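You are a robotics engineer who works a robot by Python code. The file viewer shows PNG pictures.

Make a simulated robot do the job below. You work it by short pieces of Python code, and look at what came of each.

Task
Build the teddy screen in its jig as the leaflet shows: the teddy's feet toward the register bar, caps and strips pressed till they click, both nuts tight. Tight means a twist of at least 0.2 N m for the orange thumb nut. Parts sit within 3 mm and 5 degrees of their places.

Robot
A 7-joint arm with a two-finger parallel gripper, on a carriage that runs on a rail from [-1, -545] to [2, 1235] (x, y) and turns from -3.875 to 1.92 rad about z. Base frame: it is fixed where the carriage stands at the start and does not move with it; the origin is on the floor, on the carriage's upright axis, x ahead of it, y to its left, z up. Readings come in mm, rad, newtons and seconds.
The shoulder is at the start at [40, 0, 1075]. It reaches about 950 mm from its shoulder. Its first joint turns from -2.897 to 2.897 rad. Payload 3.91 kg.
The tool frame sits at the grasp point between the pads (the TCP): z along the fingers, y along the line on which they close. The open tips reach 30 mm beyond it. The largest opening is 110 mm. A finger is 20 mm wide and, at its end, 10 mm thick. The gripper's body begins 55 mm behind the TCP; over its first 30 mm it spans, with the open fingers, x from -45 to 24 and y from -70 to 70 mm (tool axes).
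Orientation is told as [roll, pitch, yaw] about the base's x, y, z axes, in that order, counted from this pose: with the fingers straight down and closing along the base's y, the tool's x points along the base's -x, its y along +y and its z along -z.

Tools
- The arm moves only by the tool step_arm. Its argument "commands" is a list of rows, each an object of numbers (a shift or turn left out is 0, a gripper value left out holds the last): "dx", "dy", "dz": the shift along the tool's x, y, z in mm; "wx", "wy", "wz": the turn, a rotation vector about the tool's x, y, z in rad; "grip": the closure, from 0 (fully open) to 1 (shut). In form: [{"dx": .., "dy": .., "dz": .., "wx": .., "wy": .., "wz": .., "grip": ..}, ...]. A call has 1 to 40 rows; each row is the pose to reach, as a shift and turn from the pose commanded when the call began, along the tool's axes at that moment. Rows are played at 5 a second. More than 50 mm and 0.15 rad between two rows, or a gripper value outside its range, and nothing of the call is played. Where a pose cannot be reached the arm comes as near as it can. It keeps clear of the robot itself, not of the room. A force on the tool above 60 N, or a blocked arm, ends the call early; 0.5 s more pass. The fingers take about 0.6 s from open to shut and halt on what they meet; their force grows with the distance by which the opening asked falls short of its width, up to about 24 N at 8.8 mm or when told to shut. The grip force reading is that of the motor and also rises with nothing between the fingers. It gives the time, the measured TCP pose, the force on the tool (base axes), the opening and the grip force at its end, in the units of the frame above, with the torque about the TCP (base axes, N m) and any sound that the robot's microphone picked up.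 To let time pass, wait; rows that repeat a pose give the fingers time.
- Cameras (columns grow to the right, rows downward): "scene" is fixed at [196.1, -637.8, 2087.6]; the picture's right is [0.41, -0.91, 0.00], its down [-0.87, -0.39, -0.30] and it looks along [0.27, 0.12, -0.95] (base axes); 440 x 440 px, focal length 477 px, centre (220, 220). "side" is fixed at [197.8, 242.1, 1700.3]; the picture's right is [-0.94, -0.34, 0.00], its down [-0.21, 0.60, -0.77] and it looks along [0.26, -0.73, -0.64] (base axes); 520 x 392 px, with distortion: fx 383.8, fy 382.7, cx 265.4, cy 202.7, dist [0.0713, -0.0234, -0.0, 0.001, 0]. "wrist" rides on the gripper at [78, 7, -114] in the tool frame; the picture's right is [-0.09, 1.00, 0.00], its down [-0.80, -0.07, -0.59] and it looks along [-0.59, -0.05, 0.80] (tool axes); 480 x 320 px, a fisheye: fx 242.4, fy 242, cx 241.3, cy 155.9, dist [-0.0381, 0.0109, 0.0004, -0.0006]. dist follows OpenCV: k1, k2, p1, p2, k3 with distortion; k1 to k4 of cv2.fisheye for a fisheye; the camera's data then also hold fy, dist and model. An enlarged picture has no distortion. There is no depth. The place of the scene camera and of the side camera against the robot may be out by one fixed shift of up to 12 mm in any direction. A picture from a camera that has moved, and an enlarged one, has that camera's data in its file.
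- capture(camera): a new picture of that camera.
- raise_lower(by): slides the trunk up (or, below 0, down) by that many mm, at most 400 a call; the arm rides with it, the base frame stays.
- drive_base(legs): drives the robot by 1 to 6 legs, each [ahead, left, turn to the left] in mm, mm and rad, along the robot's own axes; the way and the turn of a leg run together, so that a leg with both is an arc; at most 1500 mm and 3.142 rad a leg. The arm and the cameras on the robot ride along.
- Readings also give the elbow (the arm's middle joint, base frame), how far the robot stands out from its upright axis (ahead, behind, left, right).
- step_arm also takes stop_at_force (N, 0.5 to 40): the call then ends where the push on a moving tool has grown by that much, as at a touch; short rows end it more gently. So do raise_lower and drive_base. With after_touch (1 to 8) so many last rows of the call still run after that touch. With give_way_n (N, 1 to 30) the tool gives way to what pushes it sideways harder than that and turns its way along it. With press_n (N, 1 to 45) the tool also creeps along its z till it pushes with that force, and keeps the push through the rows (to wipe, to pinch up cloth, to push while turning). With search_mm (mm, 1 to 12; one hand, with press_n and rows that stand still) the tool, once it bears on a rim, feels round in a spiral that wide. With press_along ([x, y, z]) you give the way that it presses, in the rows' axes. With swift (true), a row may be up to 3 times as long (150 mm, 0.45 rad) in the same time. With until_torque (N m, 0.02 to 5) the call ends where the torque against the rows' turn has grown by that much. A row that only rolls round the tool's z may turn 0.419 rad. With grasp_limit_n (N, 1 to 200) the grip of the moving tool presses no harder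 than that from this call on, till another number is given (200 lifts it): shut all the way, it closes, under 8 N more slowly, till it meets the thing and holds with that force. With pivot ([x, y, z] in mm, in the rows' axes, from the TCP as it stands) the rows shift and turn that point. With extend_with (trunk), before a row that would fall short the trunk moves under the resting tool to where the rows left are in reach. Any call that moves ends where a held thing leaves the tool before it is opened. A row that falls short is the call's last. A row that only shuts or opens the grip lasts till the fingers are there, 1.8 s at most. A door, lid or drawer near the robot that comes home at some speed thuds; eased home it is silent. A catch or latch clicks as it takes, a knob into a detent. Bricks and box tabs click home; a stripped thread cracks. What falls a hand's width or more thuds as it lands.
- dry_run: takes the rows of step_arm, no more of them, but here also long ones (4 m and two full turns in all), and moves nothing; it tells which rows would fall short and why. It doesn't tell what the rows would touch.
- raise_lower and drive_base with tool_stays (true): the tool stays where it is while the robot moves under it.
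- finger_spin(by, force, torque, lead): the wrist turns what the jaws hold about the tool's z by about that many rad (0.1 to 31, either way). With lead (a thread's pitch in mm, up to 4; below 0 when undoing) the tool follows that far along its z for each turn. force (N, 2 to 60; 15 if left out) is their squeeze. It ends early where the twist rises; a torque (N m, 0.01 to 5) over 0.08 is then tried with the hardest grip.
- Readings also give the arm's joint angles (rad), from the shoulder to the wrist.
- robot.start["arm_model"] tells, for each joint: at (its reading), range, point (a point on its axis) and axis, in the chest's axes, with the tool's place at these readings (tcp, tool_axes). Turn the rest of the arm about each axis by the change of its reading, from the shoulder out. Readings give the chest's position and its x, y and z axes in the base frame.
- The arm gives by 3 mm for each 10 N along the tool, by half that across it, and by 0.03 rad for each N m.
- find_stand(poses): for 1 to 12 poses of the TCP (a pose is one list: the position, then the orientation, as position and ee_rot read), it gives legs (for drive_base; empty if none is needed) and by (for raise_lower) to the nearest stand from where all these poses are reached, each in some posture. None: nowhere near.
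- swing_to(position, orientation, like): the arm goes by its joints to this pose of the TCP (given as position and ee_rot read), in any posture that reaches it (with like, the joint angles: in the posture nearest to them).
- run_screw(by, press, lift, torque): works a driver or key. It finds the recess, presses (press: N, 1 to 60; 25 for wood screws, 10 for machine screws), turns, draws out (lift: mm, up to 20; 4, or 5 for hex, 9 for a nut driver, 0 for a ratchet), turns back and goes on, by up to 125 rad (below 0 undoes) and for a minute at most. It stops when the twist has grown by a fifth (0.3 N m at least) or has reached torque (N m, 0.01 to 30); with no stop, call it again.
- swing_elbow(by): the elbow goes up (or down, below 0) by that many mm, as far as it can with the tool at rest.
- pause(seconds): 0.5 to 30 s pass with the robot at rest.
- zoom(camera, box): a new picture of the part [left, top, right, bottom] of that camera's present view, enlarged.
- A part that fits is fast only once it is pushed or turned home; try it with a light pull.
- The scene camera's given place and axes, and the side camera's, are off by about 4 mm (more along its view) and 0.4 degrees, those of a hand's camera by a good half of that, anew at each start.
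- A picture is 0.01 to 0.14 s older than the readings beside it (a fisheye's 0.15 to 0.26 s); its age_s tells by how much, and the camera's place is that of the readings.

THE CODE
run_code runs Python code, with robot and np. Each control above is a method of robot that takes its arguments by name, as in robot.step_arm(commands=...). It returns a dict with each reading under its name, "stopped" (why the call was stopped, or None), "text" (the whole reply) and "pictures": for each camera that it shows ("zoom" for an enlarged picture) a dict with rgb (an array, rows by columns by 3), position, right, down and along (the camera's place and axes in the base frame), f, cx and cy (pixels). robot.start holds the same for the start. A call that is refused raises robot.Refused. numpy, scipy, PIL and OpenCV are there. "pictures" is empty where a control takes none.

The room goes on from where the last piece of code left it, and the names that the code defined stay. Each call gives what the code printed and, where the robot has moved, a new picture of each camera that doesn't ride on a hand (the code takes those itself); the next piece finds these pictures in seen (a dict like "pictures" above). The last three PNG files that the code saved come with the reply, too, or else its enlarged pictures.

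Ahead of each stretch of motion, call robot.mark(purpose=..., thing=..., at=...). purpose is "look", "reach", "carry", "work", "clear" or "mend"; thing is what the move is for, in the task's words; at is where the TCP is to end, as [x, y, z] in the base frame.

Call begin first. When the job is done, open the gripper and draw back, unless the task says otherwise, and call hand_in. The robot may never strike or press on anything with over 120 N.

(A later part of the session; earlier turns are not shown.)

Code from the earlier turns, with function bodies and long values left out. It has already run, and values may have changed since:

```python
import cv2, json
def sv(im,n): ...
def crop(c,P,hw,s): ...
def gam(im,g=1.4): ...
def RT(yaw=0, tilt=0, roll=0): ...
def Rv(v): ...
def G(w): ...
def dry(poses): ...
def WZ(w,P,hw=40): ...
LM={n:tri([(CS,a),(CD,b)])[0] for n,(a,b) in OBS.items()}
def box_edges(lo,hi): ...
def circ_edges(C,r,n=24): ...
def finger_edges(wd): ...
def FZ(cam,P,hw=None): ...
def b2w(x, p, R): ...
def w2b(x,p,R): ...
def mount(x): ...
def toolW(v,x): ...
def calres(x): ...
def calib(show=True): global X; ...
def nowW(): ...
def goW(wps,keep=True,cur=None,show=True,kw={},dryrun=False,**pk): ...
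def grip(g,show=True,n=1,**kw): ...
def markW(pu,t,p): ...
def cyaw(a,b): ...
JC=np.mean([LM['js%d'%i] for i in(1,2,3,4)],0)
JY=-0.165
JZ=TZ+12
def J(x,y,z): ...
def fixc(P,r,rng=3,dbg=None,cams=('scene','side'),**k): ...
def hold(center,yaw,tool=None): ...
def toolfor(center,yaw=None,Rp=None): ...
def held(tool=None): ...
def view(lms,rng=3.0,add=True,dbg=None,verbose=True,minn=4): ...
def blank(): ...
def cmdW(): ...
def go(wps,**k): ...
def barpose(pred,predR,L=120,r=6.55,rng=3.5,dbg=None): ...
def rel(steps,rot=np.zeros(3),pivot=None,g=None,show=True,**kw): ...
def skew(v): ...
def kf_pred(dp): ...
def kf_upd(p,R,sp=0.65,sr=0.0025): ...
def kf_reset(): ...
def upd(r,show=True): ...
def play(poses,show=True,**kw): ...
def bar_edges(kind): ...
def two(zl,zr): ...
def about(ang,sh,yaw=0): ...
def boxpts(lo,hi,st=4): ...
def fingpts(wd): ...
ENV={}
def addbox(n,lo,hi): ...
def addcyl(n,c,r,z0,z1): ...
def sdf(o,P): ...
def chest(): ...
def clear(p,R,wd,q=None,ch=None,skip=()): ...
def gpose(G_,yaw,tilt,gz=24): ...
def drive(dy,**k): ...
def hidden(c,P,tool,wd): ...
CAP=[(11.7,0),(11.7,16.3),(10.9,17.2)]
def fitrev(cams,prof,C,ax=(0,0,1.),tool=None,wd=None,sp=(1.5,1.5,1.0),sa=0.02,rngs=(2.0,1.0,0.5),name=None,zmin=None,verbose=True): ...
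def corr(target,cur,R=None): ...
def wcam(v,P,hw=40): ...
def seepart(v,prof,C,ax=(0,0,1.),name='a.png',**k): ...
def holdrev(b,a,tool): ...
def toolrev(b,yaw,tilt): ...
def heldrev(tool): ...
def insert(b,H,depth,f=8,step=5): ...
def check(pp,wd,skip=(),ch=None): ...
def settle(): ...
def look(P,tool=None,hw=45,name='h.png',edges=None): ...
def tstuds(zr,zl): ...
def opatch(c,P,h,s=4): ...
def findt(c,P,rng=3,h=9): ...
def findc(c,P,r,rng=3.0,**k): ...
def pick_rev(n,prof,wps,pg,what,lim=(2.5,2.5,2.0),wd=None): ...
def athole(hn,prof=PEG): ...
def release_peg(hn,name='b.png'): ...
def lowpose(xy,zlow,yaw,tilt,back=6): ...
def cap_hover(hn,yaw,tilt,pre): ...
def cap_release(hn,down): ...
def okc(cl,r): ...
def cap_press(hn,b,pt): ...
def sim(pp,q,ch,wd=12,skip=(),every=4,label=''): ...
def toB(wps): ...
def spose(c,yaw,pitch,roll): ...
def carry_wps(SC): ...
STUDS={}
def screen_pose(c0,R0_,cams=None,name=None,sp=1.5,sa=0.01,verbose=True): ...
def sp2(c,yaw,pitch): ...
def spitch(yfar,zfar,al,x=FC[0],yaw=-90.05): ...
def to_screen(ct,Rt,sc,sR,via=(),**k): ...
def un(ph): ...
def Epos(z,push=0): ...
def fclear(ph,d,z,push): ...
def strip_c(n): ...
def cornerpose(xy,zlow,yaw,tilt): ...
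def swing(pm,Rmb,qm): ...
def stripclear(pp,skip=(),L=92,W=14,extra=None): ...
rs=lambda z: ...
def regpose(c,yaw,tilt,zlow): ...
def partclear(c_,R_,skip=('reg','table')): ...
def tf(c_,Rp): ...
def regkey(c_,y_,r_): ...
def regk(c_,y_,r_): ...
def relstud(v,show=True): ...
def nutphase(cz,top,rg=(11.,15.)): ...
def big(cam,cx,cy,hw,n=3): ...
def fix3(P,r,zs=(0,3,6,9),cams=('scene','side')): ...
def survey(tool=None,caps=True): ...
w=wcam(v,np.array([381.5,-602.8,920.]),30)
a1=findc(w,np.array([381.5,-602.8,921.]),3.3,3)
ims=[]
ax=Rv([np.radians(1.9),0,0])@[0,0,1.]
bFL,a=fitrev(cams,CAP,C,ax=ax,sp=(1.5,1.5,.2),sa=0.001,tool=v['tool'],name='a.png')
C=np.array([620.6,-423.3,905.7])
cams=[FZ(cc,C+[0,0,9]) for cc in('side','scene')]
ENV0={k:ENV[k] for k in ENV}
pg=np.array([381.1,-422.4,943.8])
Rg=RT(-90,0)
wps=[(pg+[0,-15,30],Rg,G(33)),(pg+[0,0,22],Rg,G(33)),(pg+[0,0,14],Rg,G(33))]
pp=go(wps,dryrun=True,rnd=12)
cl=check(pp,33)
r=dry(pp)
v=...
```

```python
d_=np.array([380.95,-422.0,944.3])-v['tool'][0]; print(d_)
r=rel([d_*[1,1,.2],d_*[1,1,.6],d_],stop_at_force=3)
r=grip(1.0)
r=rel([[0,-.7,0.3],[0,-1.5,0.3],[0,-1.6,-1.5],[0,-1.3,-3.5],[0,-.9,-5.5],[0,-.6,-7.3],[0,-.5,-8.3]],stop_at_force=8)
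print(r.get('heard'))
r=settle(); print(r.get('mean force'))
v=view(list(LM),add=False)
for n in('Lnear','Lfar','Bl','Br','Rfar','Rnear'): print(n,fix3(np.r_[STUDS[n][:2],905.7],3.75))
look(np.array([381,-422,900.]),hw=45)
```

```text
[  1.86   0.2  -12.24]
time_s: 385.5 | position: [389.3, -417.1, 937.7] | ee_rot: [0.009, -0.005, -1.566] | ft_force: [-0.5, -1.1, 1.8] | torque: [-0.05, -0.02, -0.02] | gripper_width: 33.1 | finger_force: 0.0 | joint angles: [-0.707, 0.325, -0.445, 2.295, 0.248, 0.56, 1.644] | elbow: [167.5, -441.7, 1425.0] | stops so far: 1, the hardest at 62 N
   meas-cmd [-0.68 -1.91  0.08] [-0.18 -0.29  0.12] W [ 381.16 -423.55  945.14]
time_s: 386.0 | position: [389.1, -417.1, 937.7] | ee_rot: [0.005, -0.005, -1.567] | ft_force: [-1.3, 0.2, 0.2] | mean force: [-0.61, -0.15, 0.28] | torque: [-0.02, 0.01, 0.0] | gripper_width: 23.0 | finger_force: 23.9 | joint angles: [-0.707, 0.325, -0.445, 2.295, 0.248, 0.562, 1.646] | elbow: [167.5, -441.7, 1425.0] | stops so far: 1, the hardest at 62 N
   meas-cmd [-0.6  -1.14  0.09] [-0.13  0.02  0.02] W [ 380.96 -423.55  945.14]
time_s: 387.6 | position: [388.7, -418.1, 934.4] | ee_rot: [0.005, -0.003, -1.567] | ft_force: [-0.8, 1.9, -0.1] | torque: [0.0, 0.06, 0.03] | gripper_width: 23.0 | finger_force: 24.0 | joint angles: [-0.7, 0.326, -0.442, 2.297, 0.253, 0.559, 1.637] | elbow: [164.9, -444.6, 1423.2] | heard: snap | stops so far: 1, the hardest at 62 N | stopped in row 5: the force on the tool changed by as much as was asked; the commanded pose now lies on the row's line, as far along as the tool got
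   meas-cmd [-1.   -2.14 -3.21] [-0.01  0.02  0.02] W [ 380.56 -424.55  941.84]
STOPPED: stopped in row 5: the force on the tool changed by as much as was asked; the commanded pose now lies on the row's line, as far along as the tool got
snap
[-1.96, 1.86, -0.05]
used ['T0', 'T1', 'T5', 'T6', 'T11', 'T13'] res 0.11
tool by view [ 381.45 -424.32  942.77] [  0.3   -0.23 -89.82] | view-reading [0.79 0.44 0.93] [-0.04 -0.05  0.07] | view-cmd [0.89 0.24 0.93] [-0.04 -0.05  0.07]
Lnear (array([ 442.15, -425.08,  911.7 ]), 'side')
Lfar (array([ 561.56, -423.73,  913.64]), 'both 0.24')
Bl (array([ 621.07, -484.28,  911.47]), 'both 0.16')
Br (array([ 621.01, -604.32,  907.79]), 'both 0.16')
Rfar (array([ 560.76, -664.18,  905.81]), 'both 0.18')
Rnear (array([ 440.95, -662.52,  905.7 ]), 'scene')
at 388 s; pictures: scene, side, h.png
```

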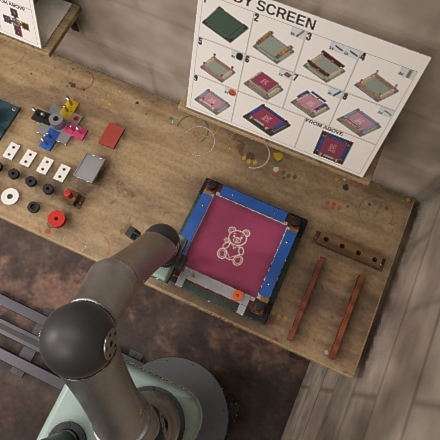

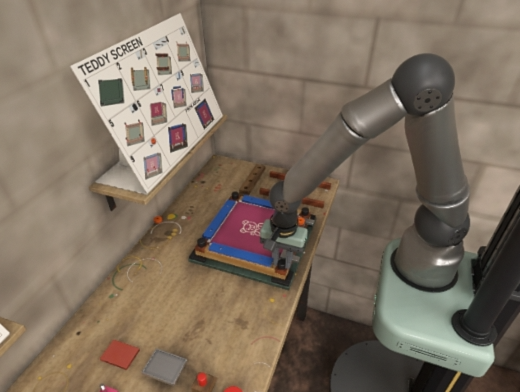

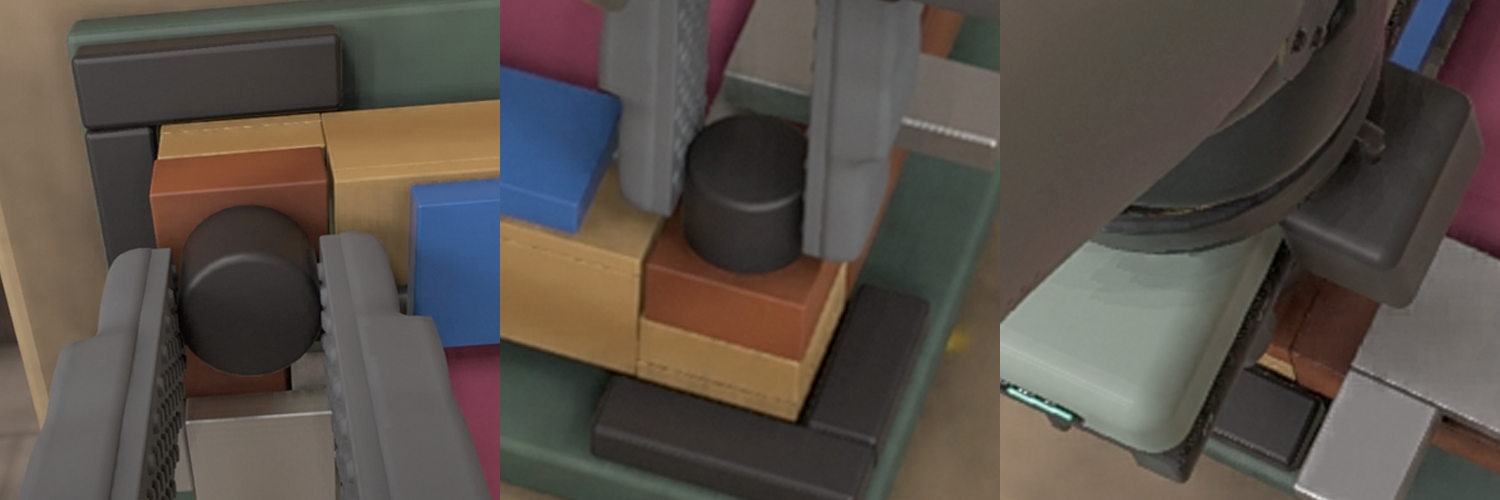

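```python
ims=[]
for cz,P in((wcam(v,np.array([381,-410,876.]),36),[383,-410,876.]),(FZ('side',np.array([381,-410,876.])),[381,-412,876.]),(FZ('side',np.array([621,-410,876.])),[621,-412,876.])):
    P=np.array(P); sc=cz['f']/((P-cz['pos'])@cz['R'][2]); cc=crop(cz,P,28*sc,540/(56*sc)); ims.append(cv2.resize(gam(cc['rgb'],2.0),(540,540)))
sv(np.hstack(ims),'b.png')
ims=[]
for cam,P in(('wrist',[621,-412,876.]),('scene',[621,-423,876.]),('scene',[621,-663,876.]),('scene',[381,-663,876.])):
    P=np.array(P)
    try: cz=wcam(v,P,30) if cam=='wrist' else FZ(cam,P)
    except Exception as e: print(e); continue
    sc=cz['f']/((P-cz['pos'])@cz['R'][2]); cc=crop(cz,P,36*sc,420/(72*sc)); ims.append(cv2.resize(gam(cc['rgb'],2.0),(420,420)))
sv(np.hstack(ims),'c.png'); blank()
```

```text
at 388 s; pictures: b.png, c.png, a.png
```

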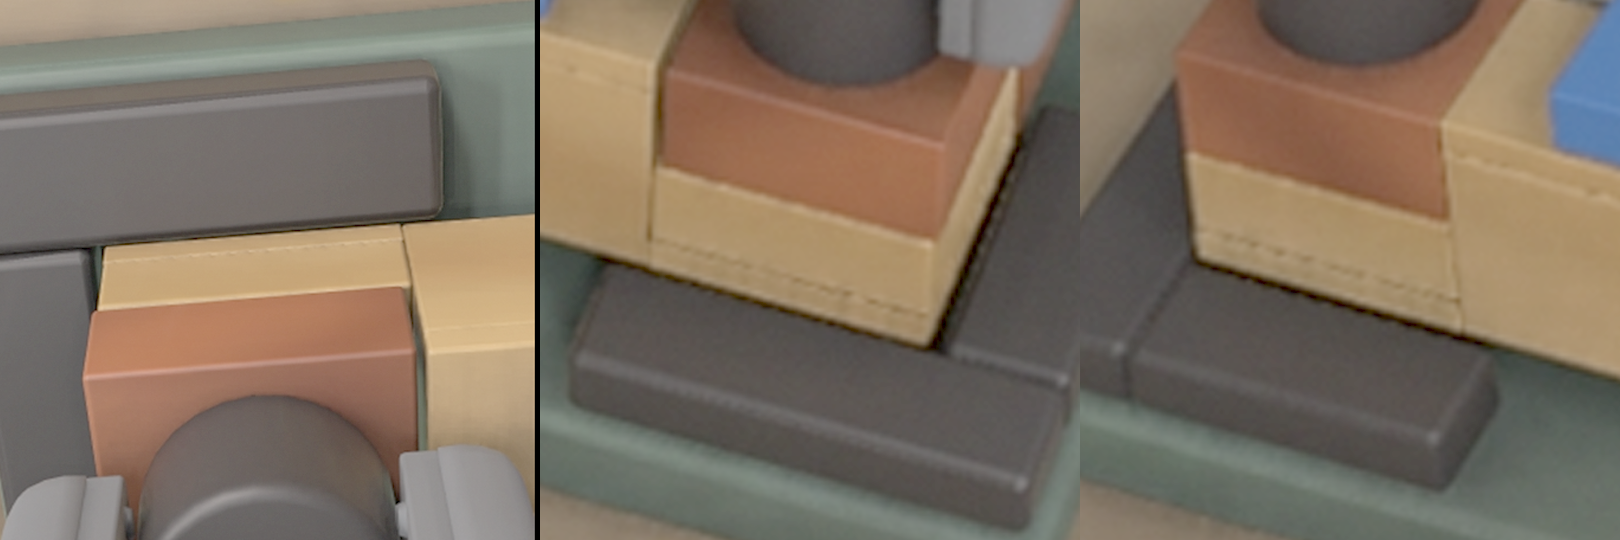

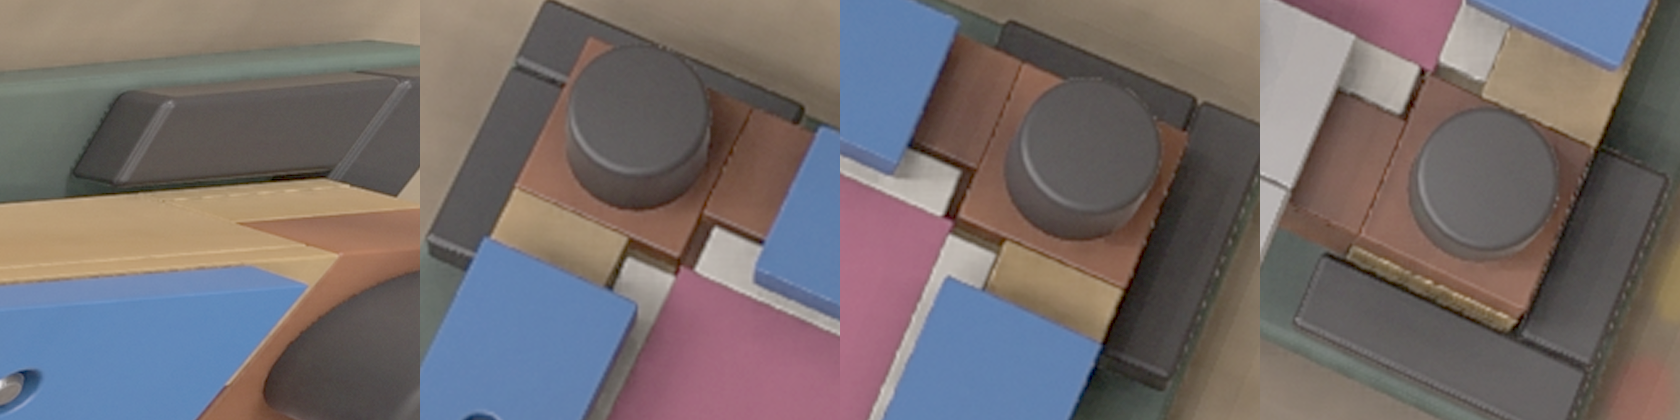

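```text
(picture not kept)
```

```python
r=rel([[-.6,.1,0.4],[-1.2,.2,0.4],[-1.2,.3,-1.5],[-1.2,.7,-3.5],[-1.1,1.1,-5.5],[-1,1.4,-7.3],[-1,1.6,-8.3]],stop_at_force=7)
print(r.get('heard'))
r=settle(); print(r.get('mean force'))
v=view(list(LM),add=False)
for n in('Lnear','Lfar','Bl','Br','Rfar','Rnear'): print(n,fix3(np.r_[STUDS[n][:2],905.7],3.75))
def corners(v):
    ims=[]
    for cz,P in((wcam(v,np.array([381,-410,876.]),36),[383,-410,876.]),(FZ('side',np.array([381,-410,876.])),[381,-412,876.]),(FZ('side',np.array([621,-410,876.])),[621,-412,876.])):
        P=np.array(P); sc=cz['f']/((P-cz['pos'])@cz['R'][2]); cc=crop(cz,P,28*sc,540/(56*sc)); ims.append(cv2.resize(gam(cc['rgb'],2.0),(540,540)))
    sv(np.hstack(ims),'b.png')
corners(v)
```

```text
time_s: 389.8 | position: [390.2, -417.9, 927.9] | ee_rot: [0.006, -0.008, -1.565] | ft_force: [-0.5, 0.6, -0.2] | torque: [-0.05, 0.02, 0.0] | gripper_width: 23.0 | finger_force: 24.1 | joint angles: [-0.693, 0.347, -0.433, 2.3, 0.267, 0.534, 1.627] | elbow: [171.9, -437.6, 1420.3] | stops so far: 1, the hardest at 62 N
   meas-cmd [ 2.5 -1.4  1.8] [-0.29 -0.06  0.11] W [ 382.06 -424.36  935.34]
None
[-0.96, 0.46, 0.32]
used ['T0', 'T1', 'T5', 'T6', 'T11', 'T13'] res 0.09
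tool by view [ 381.58 -423.85  934.99] [  0.31  -0.46 -89.86] | view-reading [-0.47  0.51 -0.35] [ 0.02  0.   -0.09] | view-cmd [ 0.67 -0.12  0.47] [-0.15 -0.03 -0.02]
Lnear (array([ 441.56, -423.08,  905.7 ]), 'side')
Lfar (array([ 561.62, -423.  ,  905.95]), 'both 0.20')
Bl (array([ 621.07, -483.36,  905.86]), 'both 0.19')
Br (array([ 620.94, -603.46,  905.79]), 'both 0.22')
Rfar (array([ 560.7 , -663.71,  905.55]), 'both 0.16')
Rnear (array([ 440.84, -662.63,  905.7 ]), 'scene')
at 390 s; pictures: scene, side, b.png
```

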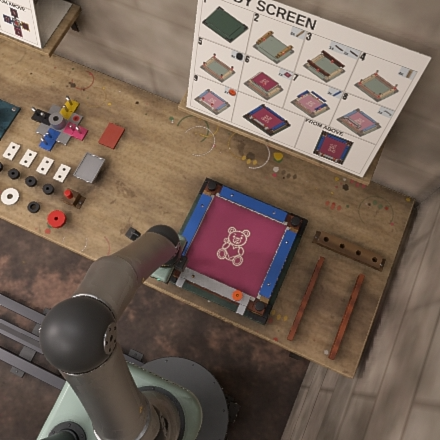

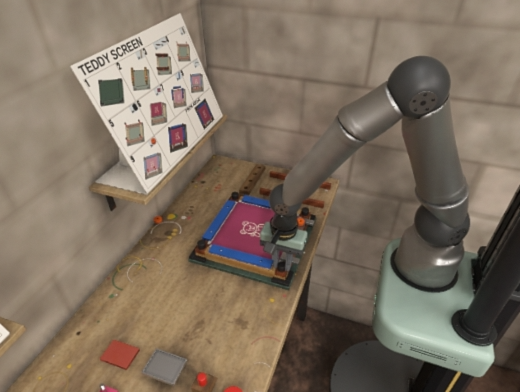

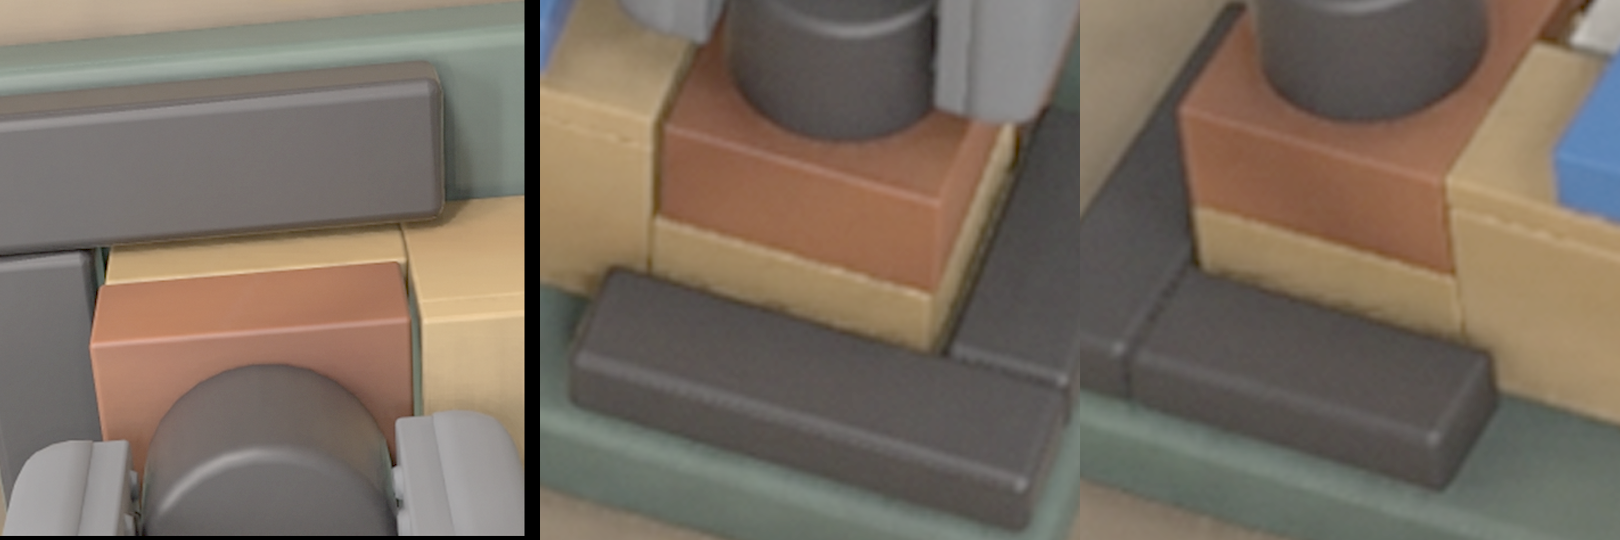

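```python
r=rel([[0,0,-z] for z in (1.5,3,4.5,6,7)],stop_at_force=20)
print(r.get('heard'))
if not r['stopped']:
    r=rel([[0,0,4],[0,0,7.5],[0,0,9],[0,0,9],[0,0,9]])
    print(r.get('heard'), r.get('mean force'))
v=view(list(LM),add=False)
for n in('Lnear','Lfar'): print(n,fix3(np.r_[STUDS[n][:2],905.7],3.75))
for n,(sx,sy) in dict(BL=(1,1),BR=(1,-1),FR=(-1,-1)).items():
    C=np.array([501.0+120*sx,-543.2+120*sy,897.85]); 
    cams=[FZ(cc,C+[0,0,9]) for cc in('side','scene')]
    print(n,end=' '); b,a=fitrev(cams,CAP,C,sp=(1.5,1.5,1.5),sa=0.005,tool=v['tool'],name=n+'.png')
```

```text
time_s: 391.5 | position: [391.0, -416.2, 926.3] | ee_rot: [0.005, -0.005, -1.565] | ft_force: [-4.1, -0.9, 17.3] | torque: [0.0, 0.13, 0.02] | gripper_width: 23.0 | finger_force: 24.0 | joint angles: [-0.689, 0.351, -0.429, 2.297, 0.272, 0.538, 1.623] | elbow: [175.1, -435.0, 1422.8] | stops so far: 1, the hardest at 62 N
   meas-cmd [1.94 1.07 6.22] [-0.    0.03  0.07] W [ 382.86 -422.66  933.73]
None
time_s: 393.4 | position: [390.1, -416.7, 929.3] | ee_rot: [0.003, -0.003, -1.565] | ft_force: [-0.2, -0.5, 0.2] | mean force: [-0.14, -0.16, -0.03] | torque: [0.07, 0.06, -0.01] | gripper_width: 23.0 | finger_force: 24.4 | joint angles: [-0.693, 0.344, -0.433, 2.297, 0.267, 0.543, 1.627] | elbow: [171.4, -439.1, 1421.8] | stops so far: 1, the hardest at 62 N
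   meas-cmd [1.04 0.57 0.22] [0.11 0.14 0.07] W [ 381.96 -423.16  936.73]
None [-0.14, -0.16, -0.03]
used ['T0', 'T1', 'T5', 'T6', 'T11', 'T13'] res 0.14
tool by view [ 381.77 -423.67  936.54] [  0.15  -0.26 -89.84] | view-reading [-0.19 -0.51 -0.19] [-0.07 -0.01 -0.06] | view-cmd [ 0.46 -0.16 -0.05] [ 0.01  0.09 -0.02]
Lnear (array([ 442.11, -423.87,  905.7 ]), 'side')
Lfar (array([ 561.77, -422.6 ,  906.77]), 'both 0.19')
BL fit bottom [ 621.79 -423.65  898.93] axis lean deg [-0.57  2.08] n [154, 144] med [0.05, 0.1]
BR fit bottom [ 620.73 -663.48  897.81] axis lean deg [0.04 0.03] n [151, 145] med [0.05, 0.15]
FR fit bottom [ 380.81 -662.82  899.09] axis lean deg [-0.04  1.48] n [84, 143] med [0.04, 0.1]
at 393 s; pictures: scene, side, BL.png, BR.png, FR.png
```

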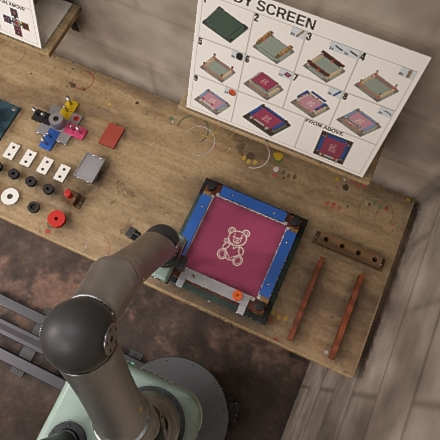

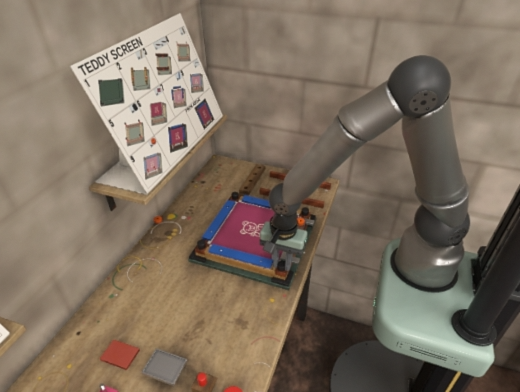

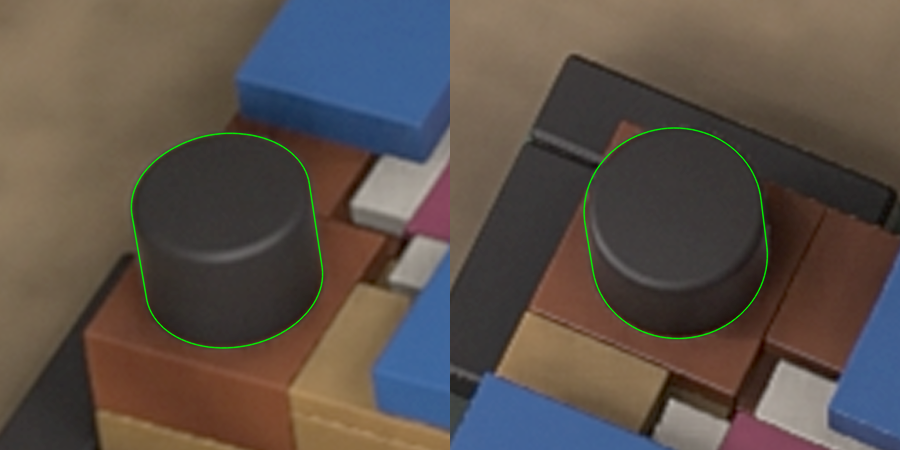

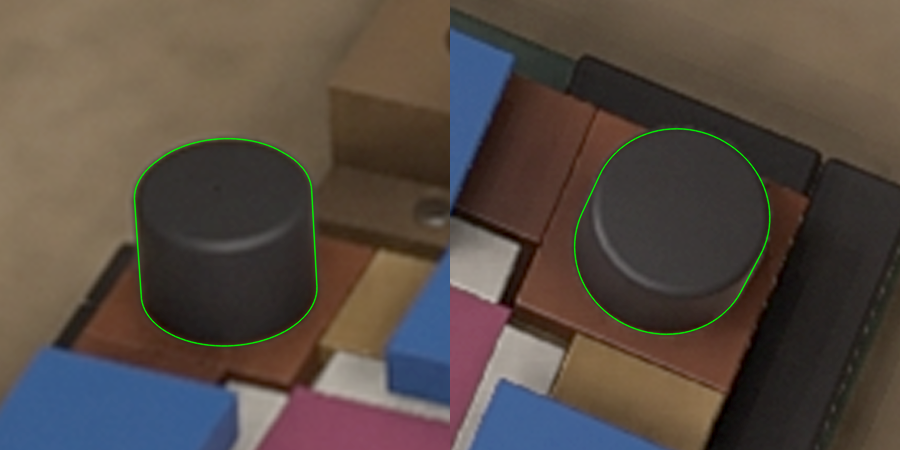

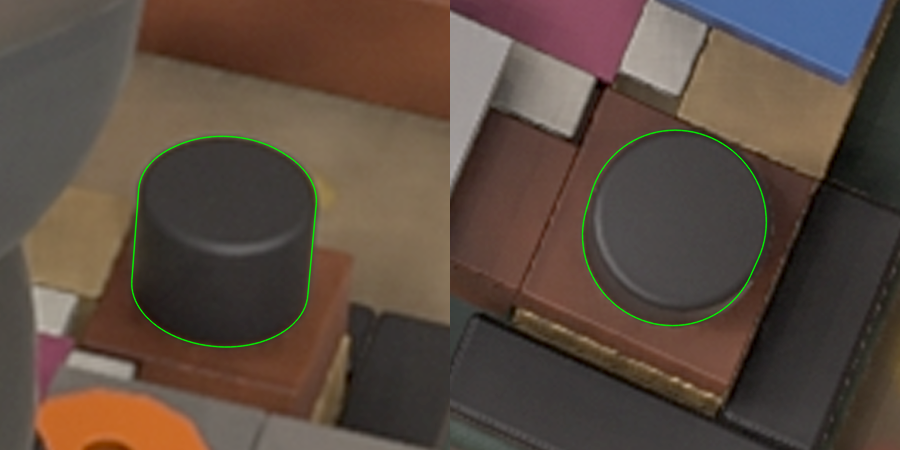

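```python
r=settle(); print(r.get('mean force'))
r=rel([[-.2,.2,-1.2],[-.3,.3,-2.4],[-.3,.3,-2.4],[-.3,.3,-2.4]]); print(r.get('mean force'))
for n in('Lnear','Lfar','Bl'): print(n,fix3(np.r_[STUDS[n][:2],905.7],3.75))
v=view(list(LM),add=False); corners(v)
```

```text
[0.28, 0.1, 0.06]
time_s: 394.7 | position: [391.5, -416.6, 927.2] | ee_rot: [0.008, -0.006, -1.566] | ft_force: [0.8, 0.7, 0.4] | mean force: [0.08, 0.03, 0.22] | torque: [0.0, 0.02, -0.03] | gripper_width: 23.0 | finger_force: 24.1 | joint angles: [-0.693, 0.347, -0.431, 2.299, 0.269, 0.536, 1.627] | elbow: [171.2, -435.8, 1425.1] | stops so far: 1, the hardest at 62 N
   meas-cmd [2.35 0.15 0.44] [-0.09 -0.19 -0.01] W [ 383.36 -423.06  934.63]
[0.08, 0.03, 0.22]
Lnear (array([ 441.87, -422.59,  905.7 ]), 'side')
Lfar (array([ 561.93, -422.42,  905.79]), 'both 0.20')
Bl (array([ 621.22, -483.3 ,  905.75]), 'both 0.19')
used ['T0', 'T1'] res 0.02
tool by view [ 381.77 -423.35  934.93] [  0.37  -0.38 -89.82] | view-reading [-1.59 -0.29  0.3 ] [-0.01  0.06  0.01] | view-cmd [ 0.08 -0.18  0.61] [-0.08 -0.09  0.  ]
at 395 s; pictures: scene, side, b.png
```

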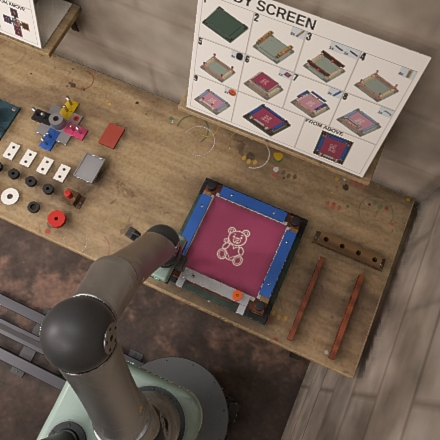

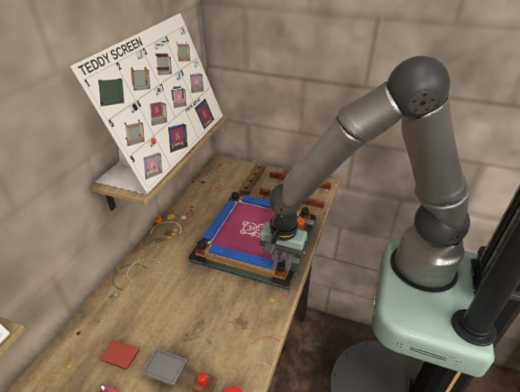

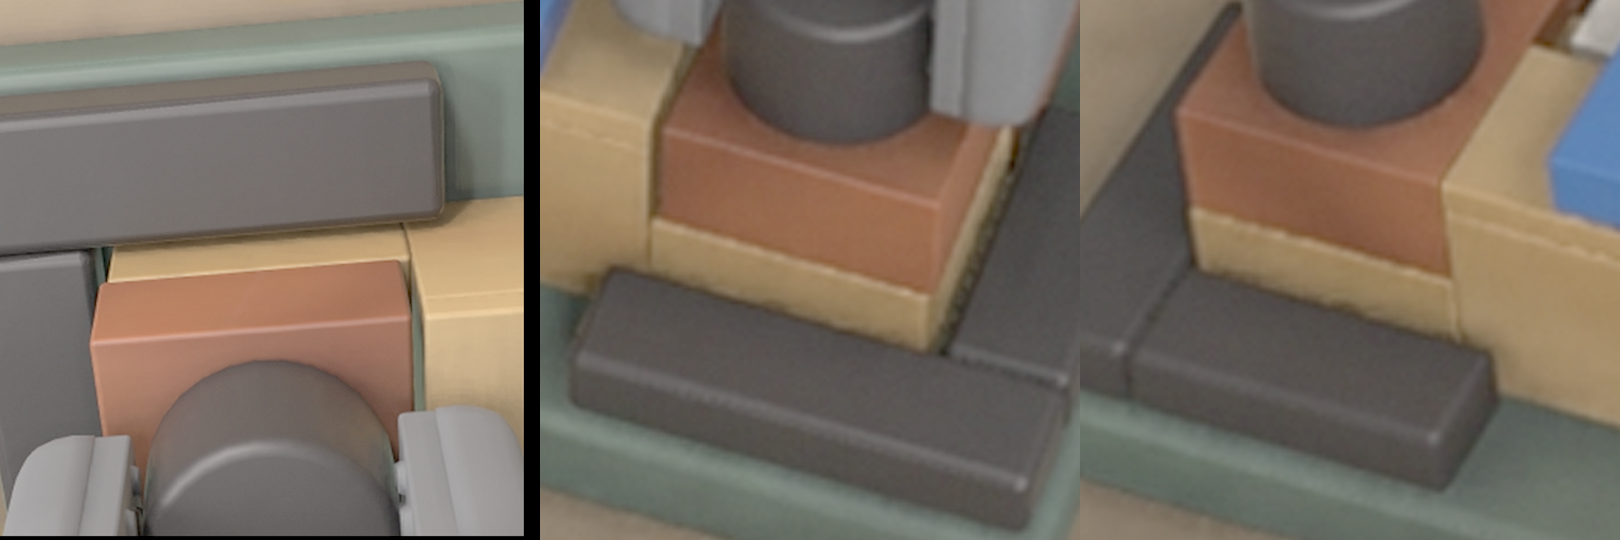

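```python
ENV.update(ENV0); addcyl('nutR',[381.2,-603],13.2,905.8,920.5); addcyl('capFR',[380.8,-662.9],11.8,898,916.5)
r=grip(G(33))
pg=np.array([380.8,-662.85,936.6]); Rg=RT(-90,0)
p0,R0_=cmdW(); g_=G(33)
wps=[(p0+[0,0,20],R0_,g_),(p0+[0,-25,36],R0_,g_),(pg+[0,25,34],Rg,g_),(pg+[0,0,22],Rg,g_),(pg+[0,0,13],Rg,g_)]
pp=go(wps,dryrun=True,rnd=12); print(len(pp),[round((1-g)*110) for _,_,g in pp])
cl=check(pp,33); r=dry(pp); print(clear(pg,Rg,33))
if okc(cl,r):
    markW('mend','frame corner cap',pg)
    play(pp); settle(); v=view(list(LM),add=False); print('target',pg)
    b,a=seepart(v,CAP,np.array([380.8,-662.85,899.]),sp=(1.5,1.5,1),sa=0.002)
    look(b+[0,0,8],hw=45)
```

```text
time_s: 396.0 | position: [389.4, -417.1, 926.8] | ee_rot: [0.008, -0.006, -1.566] | ft_force: [-0.5, -0.7, 0.0] | mean force: [0.14, -0.16, -0.61] | torque: [0.01, 0.03, 0.0] | gripper_width: 33.2 | finger_force: 0.0 | joint angles: [-0.691, 0.349, -0.429, 2.302, 0.271, 0.532, 1.623] | elbow: [175.5, -436.4, 1420.7] | stops so far: 1, the hardest at 62 N
   meas-cmd [-0.43 -0.39 -0.09] [-0.07 -0.14 -0.  ] W [ 381.26 -423.56  934.24]
10 [33, 33, 33, 33, 33, 33, 33, 33, 33, 33]
clearance {'fing': (4.2, 'capFL'), 'hand': (82.5, 'capFL'), 'arm': (182.5, 'capFL')} ik 0.0 [-0.16  0.34 -0.57  2.28  0.32  0.6   0.92]
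dry: every row is in reach
({'fing': (1.9, 'SR'), 'hand': (74.6, 'nutR')}, None, 0)
time_s: 398.3 | position: [388.3, -659.2, 942.6] | ee_rot: [0.005, 0.0, -1.575] | ft_force: [0.3, -0.6, -0.4] | torque: [0.0, 0.02, 0.05] | gripper_width: 33.2 | finger_force: 0.1 | joint angles: [-0.14, 0.333, -0.557, 2.279, 0.318, 0.593, 0.923] | elbow: [196.0, -528.9, 1425.0] | stops so far: 1, the hardest at 62 N
   meas-cmd [-1.06 -2.8   0.52] [-0.02 -0.25 -0.34] W [ 379.73 -665.65  950.12]
used ['r1', 'r2', 'r3', 'T3', 'T4', 'T10'] res 0.11
tool by view [ 380.28 -664.02  950.13] [  0.33  -0.12 -90.31] | view-reading [ 0.65  1.33 -0.29] [ 0.01 -0.08  0.03] | view-cmd [0.19 0.3  0.24] [-0.11 -0.27 -0.22]
target [ 380.8  -662.85  936.6 ]
fit bottom [ 380.9  -662.56  899.12] axis lean deg [-0.   -0.01] n [152, 150, 0] med [0.18, 0.04, None]
at 399 s; pictures: scene, side, a.png, h.png
```

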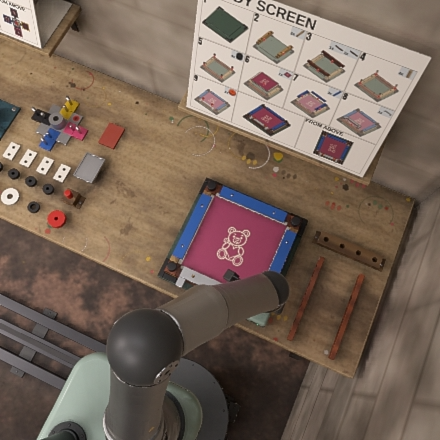

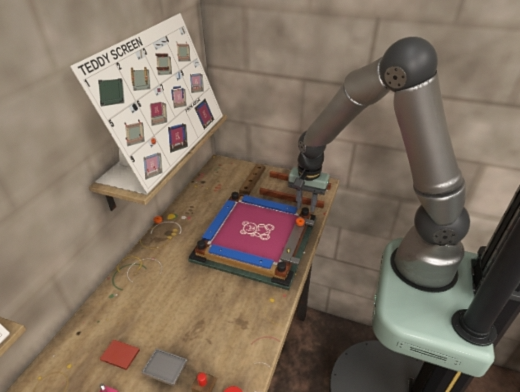

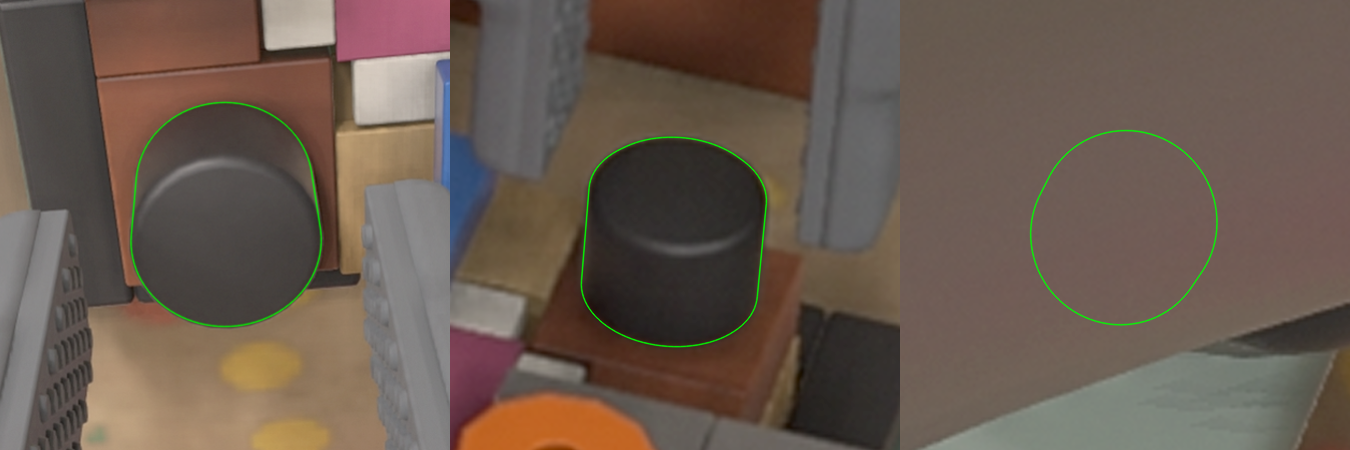

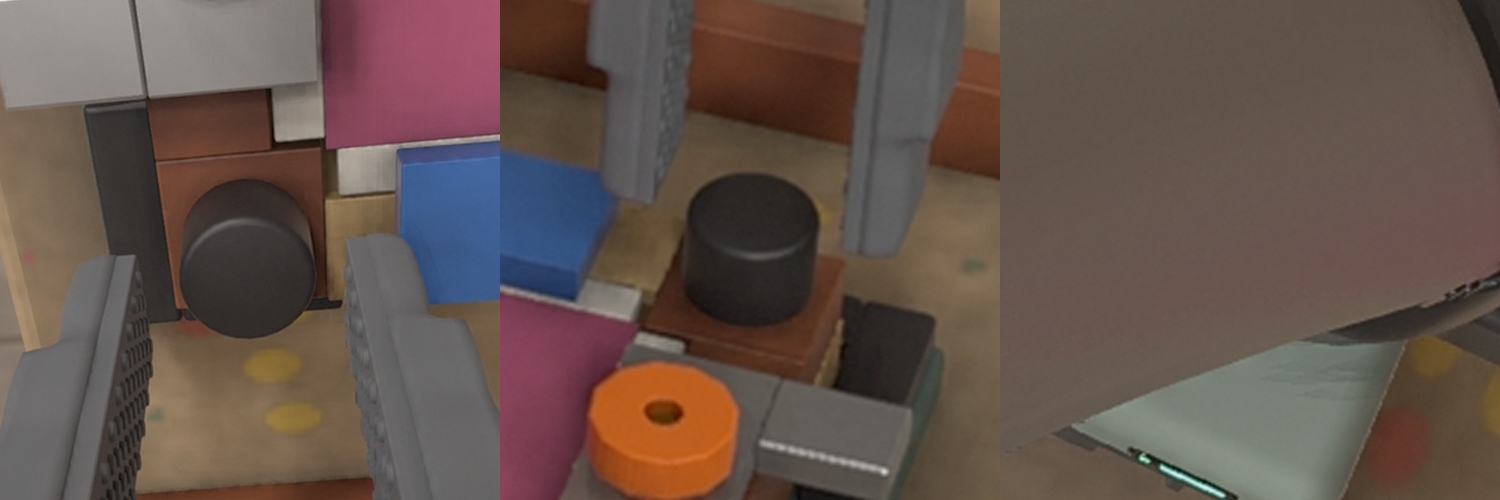

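```python
d_=np.array([b[0],b[1],936.8])-v['tool'][0]; print(d_)
r=rel([d_*[1,1,.3],d_*[1,1,.7],d_],stop_at_force=3)
r=grip(1.0)
r=rel([[0,0,-z] for z in (1.5,3,4.5,6,7.3,8.5)],stop_at_force=20)
h_=r.get('heard'); print('heard',h_)
if h_ and 'snap' in str(h_) and not r['stopped']:
    r=rel([[0,0,4],[0,0,7.5],[0,0,9],[0,0,9],[0,0,9]])
    print(r.get('heard'), r.get('mean force'))
v=view(list(LM),add=False)
b,a=seepart(v,CAP,np.array([380.8,-662.85,898.5]),sp=(1.5,1.5,1),sa=0.002)
for n in('Rnear','Rfar','Br'): print(n,fix3(np.r_[STUDS[n][:2],905.7],3.75))
```

```text
[  0.62   1.46 -13.33]
time_s: 399.8 | position: [388.7, -655.1, 928.7] | ee_rot: [0.005, -0.002, -1.575] | ft_force: [0.7, -0.1, -0.4] | torque: [-0.02, 0.0, 0.01] | gripper_width: 33.2 | finger_force: 0.1 | joint angles: [-0.119, 0.367, -0.531, 2.29, 0.353, 0.555, 0.897] | elbow: [206.7, -530.8, 1422.3] | stops so far: 1, the hardest at 62 N
   meas-cmd [-0.57  1.31 -0.34] [-0.13 -0.19 -0.25] W [ 380.13 -661.56  936.22]
time_s: 400.4 | position: [388.7, -655.1, 928.8] | ee_rot: [0.005, -0.002, -1.575] | ft_force: [0.0, 0.6, -0.2] | mean force: [0.23, -0.09, -0.05] | torque: [0.02, 0.03, -0.05] | gripper_width: 23.1 | finger_force: 23.6 | joint angles: [-0.119, 0.367, -0.531, 2.29, 0.353, 0.555, 0.897] | elbow: [206.7, -530.8, 1422.3] | stops so far: 1, the hardest at 62 N
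   meas-cmd [-0.32  0.84 -0.13] [-0.11 -0.15 -0.2 ] W [ 380.13 -661.56  936.32]
time_s: 402.0 | position: [389.7, -654.0, 926.1] | ee_rot: [0.005, -0.002, -1.575] | ft_force: [-3.4, -0.7, 19.4] | torque: [-0.01, 0.14, 0.05] | gripper_width: 23.2 | finger_force: 23.7 | joint angles: [-0.117, 0.375, -0.527, 2.286, 0.36, 0.552, 0.894] | elbow: [209.1, -526.2, 1418.3] | heard: snap | stops so far: 1, the hardest at 62 N
   meas-cmd [0.68 1.94 5.67] [-0.11 -0.15 -0.2 ] W [ 381.13 -660.46  933.62]
heard snap
time_s: 403.1 | position: [388.4, -655.1, 929.2] | ee_rot: [0.004, -0.002, -1.575] | ft_force: [0.0, 0.6, -3.1] | mean force: [0.28, 0.22, -3.35] | torque: [-0.09, 0.06, 0.03] | gripper_width: 22.8 | finger_force: 24.1 | joint angles: [-0.122, 0.367, -0.532, 2.288, 0.349, 0.559, 0.902] | elbow: [205.2, -525.9, 1420.3] | stops so far: 1, the hardest at 62 N
   meas-cmd [-0.62  0.84 -0.23] [-0.11 -0.1  -0.2 ] W [ 379.83 -661.55  936.72]
None [0.28, 0.22, -3.35]
used ['r1', 'r2', 'r3', 'T3', 'T4', 'T10'] res 0.09
tool by view [ 380.62 -662.09  935.24] [  0.18  -0.17 -90.29] | view-reading [ 0.79 -0.54 -1.48] [-0.03  0.01  0.05] | view-cmd [ 0.39  0.04 -1.65] [-0.12 -0.07 -0.11]
fit bottom [ 380.56 -661.89  900.61] axis lean deg [ 0. -0.] n [89, 78, 0] med [0.05, 0.05, None]
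Rnear (array([ 441.06, -664.1 ,  905.7 ]), 'side')
Rfar (array([ 560.66, -663.62,  907.33]), 'both 0.13')
Br (array([ 621.16, -603.19,  906.6 ]), 'both 0.15')
at 403 s; pictures: scene, side, a.png
```

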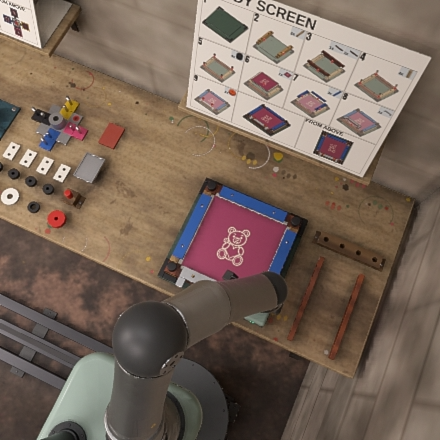

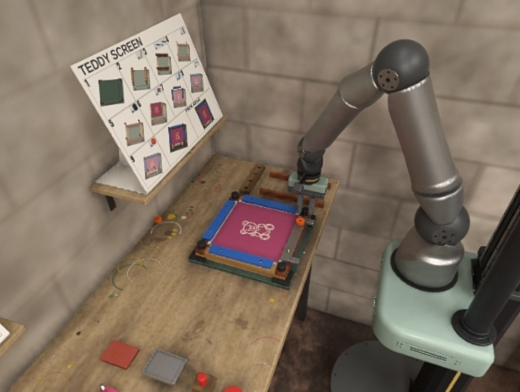

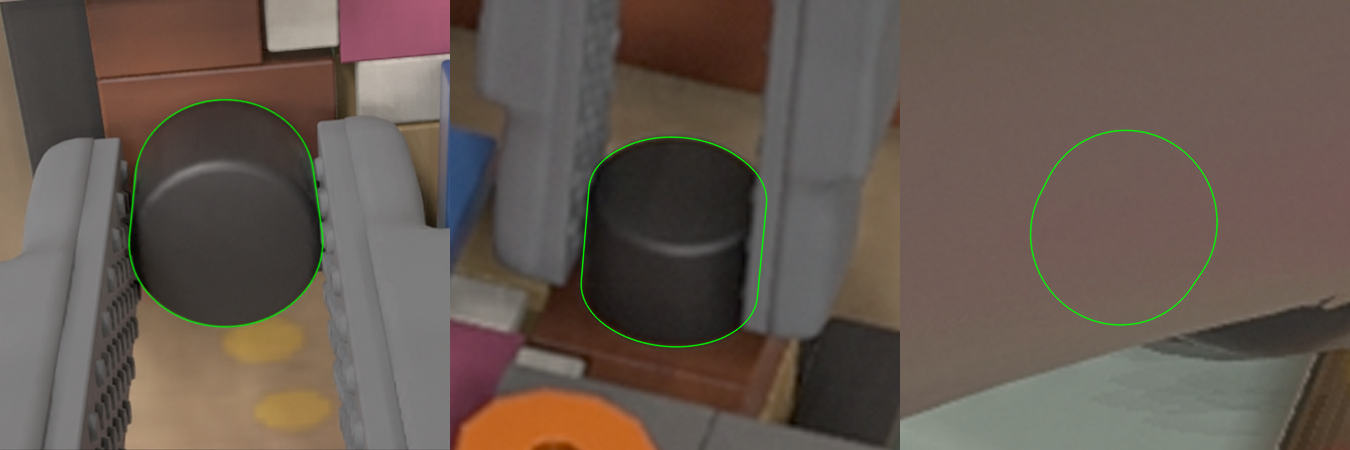

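```python
r=rel([[0,0,-1.4],[0,0,-2.6],[0,0,-2.6]]); print(r.get('mean force'))
r=grip(G(33))
addcyl('capFR',[380.8,-662.6],11.8,898,915.5)
for n in('Rnear','Rfar','Br'): print(n,fix3(np.r_[STUDS[n][:2],905.7],3.75))
print(fix3([381.2,-603,919.6],3.3,cams=('side',)))
pg=np.array([380.9,-602.8,941.3]); Rg=RT(-90,0)
p0,R0_=cmdW(); g_=G(36)
wps=[(p0+[0,0,16],R0_,G(33)),(p0+[0,12,26],R0_,G(34)),(pg+[0,-10,20],Rg,g_),(pg+[0,0,13],Rg,g_)]
pp=go(wps,dryrun=True,rnd=10); print(len(pp),[round((1-g)*110) for _,_,g in pp])
cl=check(pp,33); r=dry(pp)
if okc(cl,r):
    markW('mend','orange thumb nut',pg)
    play(pp); settle(); v=view(list(LM),add=False); print('target',pg)
    top=np.array([380.9,-602.8,919.6]); cw=wcam(v,top,25); cs_=FZ('side',top)
    top,phs=nutphase(cw,top)
    a1=findc(cw,top,3.3,2); a2=findc(cs_,top,3.3,2); print(a1 and (a1['P'],a1['inl']),a2 and (a2['P'],a2['inl']))
    look(top-[0,0,5],hw=35)
```

```text
time_s: 404.1 | position: [389.3, -655.2, 925.7] | ee_rot: [0.005, -0.002, -1.575] | ft_force: [-0.7, -0.5, -0.2] | torque: [0.01, 0.03, 0.01] | gripper_width: 22.8 | finger_force: 24.1 | joint angles: [-0.117, 0.37, -0.527, 2.292, 0.358, 0.55, 0.895] | elbow: [208.4, -527.0, 1418.7] | stops so far: 1, the hardest at 62 N
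   meas-cmd [ 0.49  0.48 -1.07] [-0.09 -0.14 -0.16] W [ 380.73 -661.66  933.22]
None
time_s: 404.8 | position: [389.4, -655.3, 926.1] | ee_rot: [0.005, -0.003, -1.569] | ft_force: [0.1, 0.3, 0.2] | mean force: [-0.19, -0.06, -0.75] | torque: [0.0, 0.01, -0.03] | gripper_width: 32.9 | finger_force: 0.1 | joint angles: [-0.117, 0.37, -0.527, 2.29, 0.354, 0.552, 0.894] | elbow: [206.3, -527.5, 1420.2] | stops so far: 1, the hardest at 62 N
   meas-cmd [ 0.48  0.26 -0.4 ] [-0.14 -0.12  0.21] W [ 380.83 -661.76  933.62]
Rnear (array([ 440.48, -661.46,  905.7 ]), 'side')
Rfar (array([ 560.63, -663.57,  905.78]), 'both 0.13')
Br (array([ 620.97, -603.41,  905.76]), 'both 0.20')
(array([ 380.45, -602.07,  919.6 ]), 'side')
5 [33, 34, 35, 36, 36]
clearance {'fing': (4.3, 'capFR'), 'hand': (79.7, 'nutR'), 'arm': (181.1, 'nutR')} ik 0.0 [-0.31  0.29 -0.55  2.32  0.28  0.59  1.12]
dry: every row is in reach
time_s: 406.4 | position: [388.8, -595.9, 947.7] | ee_rot: [0.003, 0.001, -1.568] | ft_force: [-0.2, -0.8, -0.7] | torque: [-0.03, 0.0, -0.03] | gripper_width: 35.9 | finger_force: 0.1 | joint angles: [-0.304, 0.288, -0.548, 2.321, 0.274, 0.588, 1.121] | elbow: [175.9, -505.9, 1430.7] | stops so far: 1, the hardest at 62 N
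   meas-cmd [-0.55  0.45  0.9 ] [ 0.04 -0.14  0.06] W [ 380.35 -602.35  955.2 ]
used ['r1', 'T3', 'T4', 'T5', 'T10', 'T11'] res 0.08
tool by view [ 381.49 -602.33  954.97] [  0.13   0.03 -90.04] | view-reading [ 0.95  0.21 -0.33] [-0.01  0.   -0.09] | view-cmd [0.76 0.34 0.41] [ 0.02 -0.11 -0.05]
target [ 380.9 -602.8  941.3]
nut top [ 380.44 -602.09  919.6 ] flat normal 6.3 apothem 12.66 inl 0.76
(array([ 380.43, -602.15,  919.6 ]), 0.9722222222222222) (array([ 380.45, -602.16,  919.6 ]), 0.9166666666666666)
at 407 s; pictures: scene, side, h.png
```

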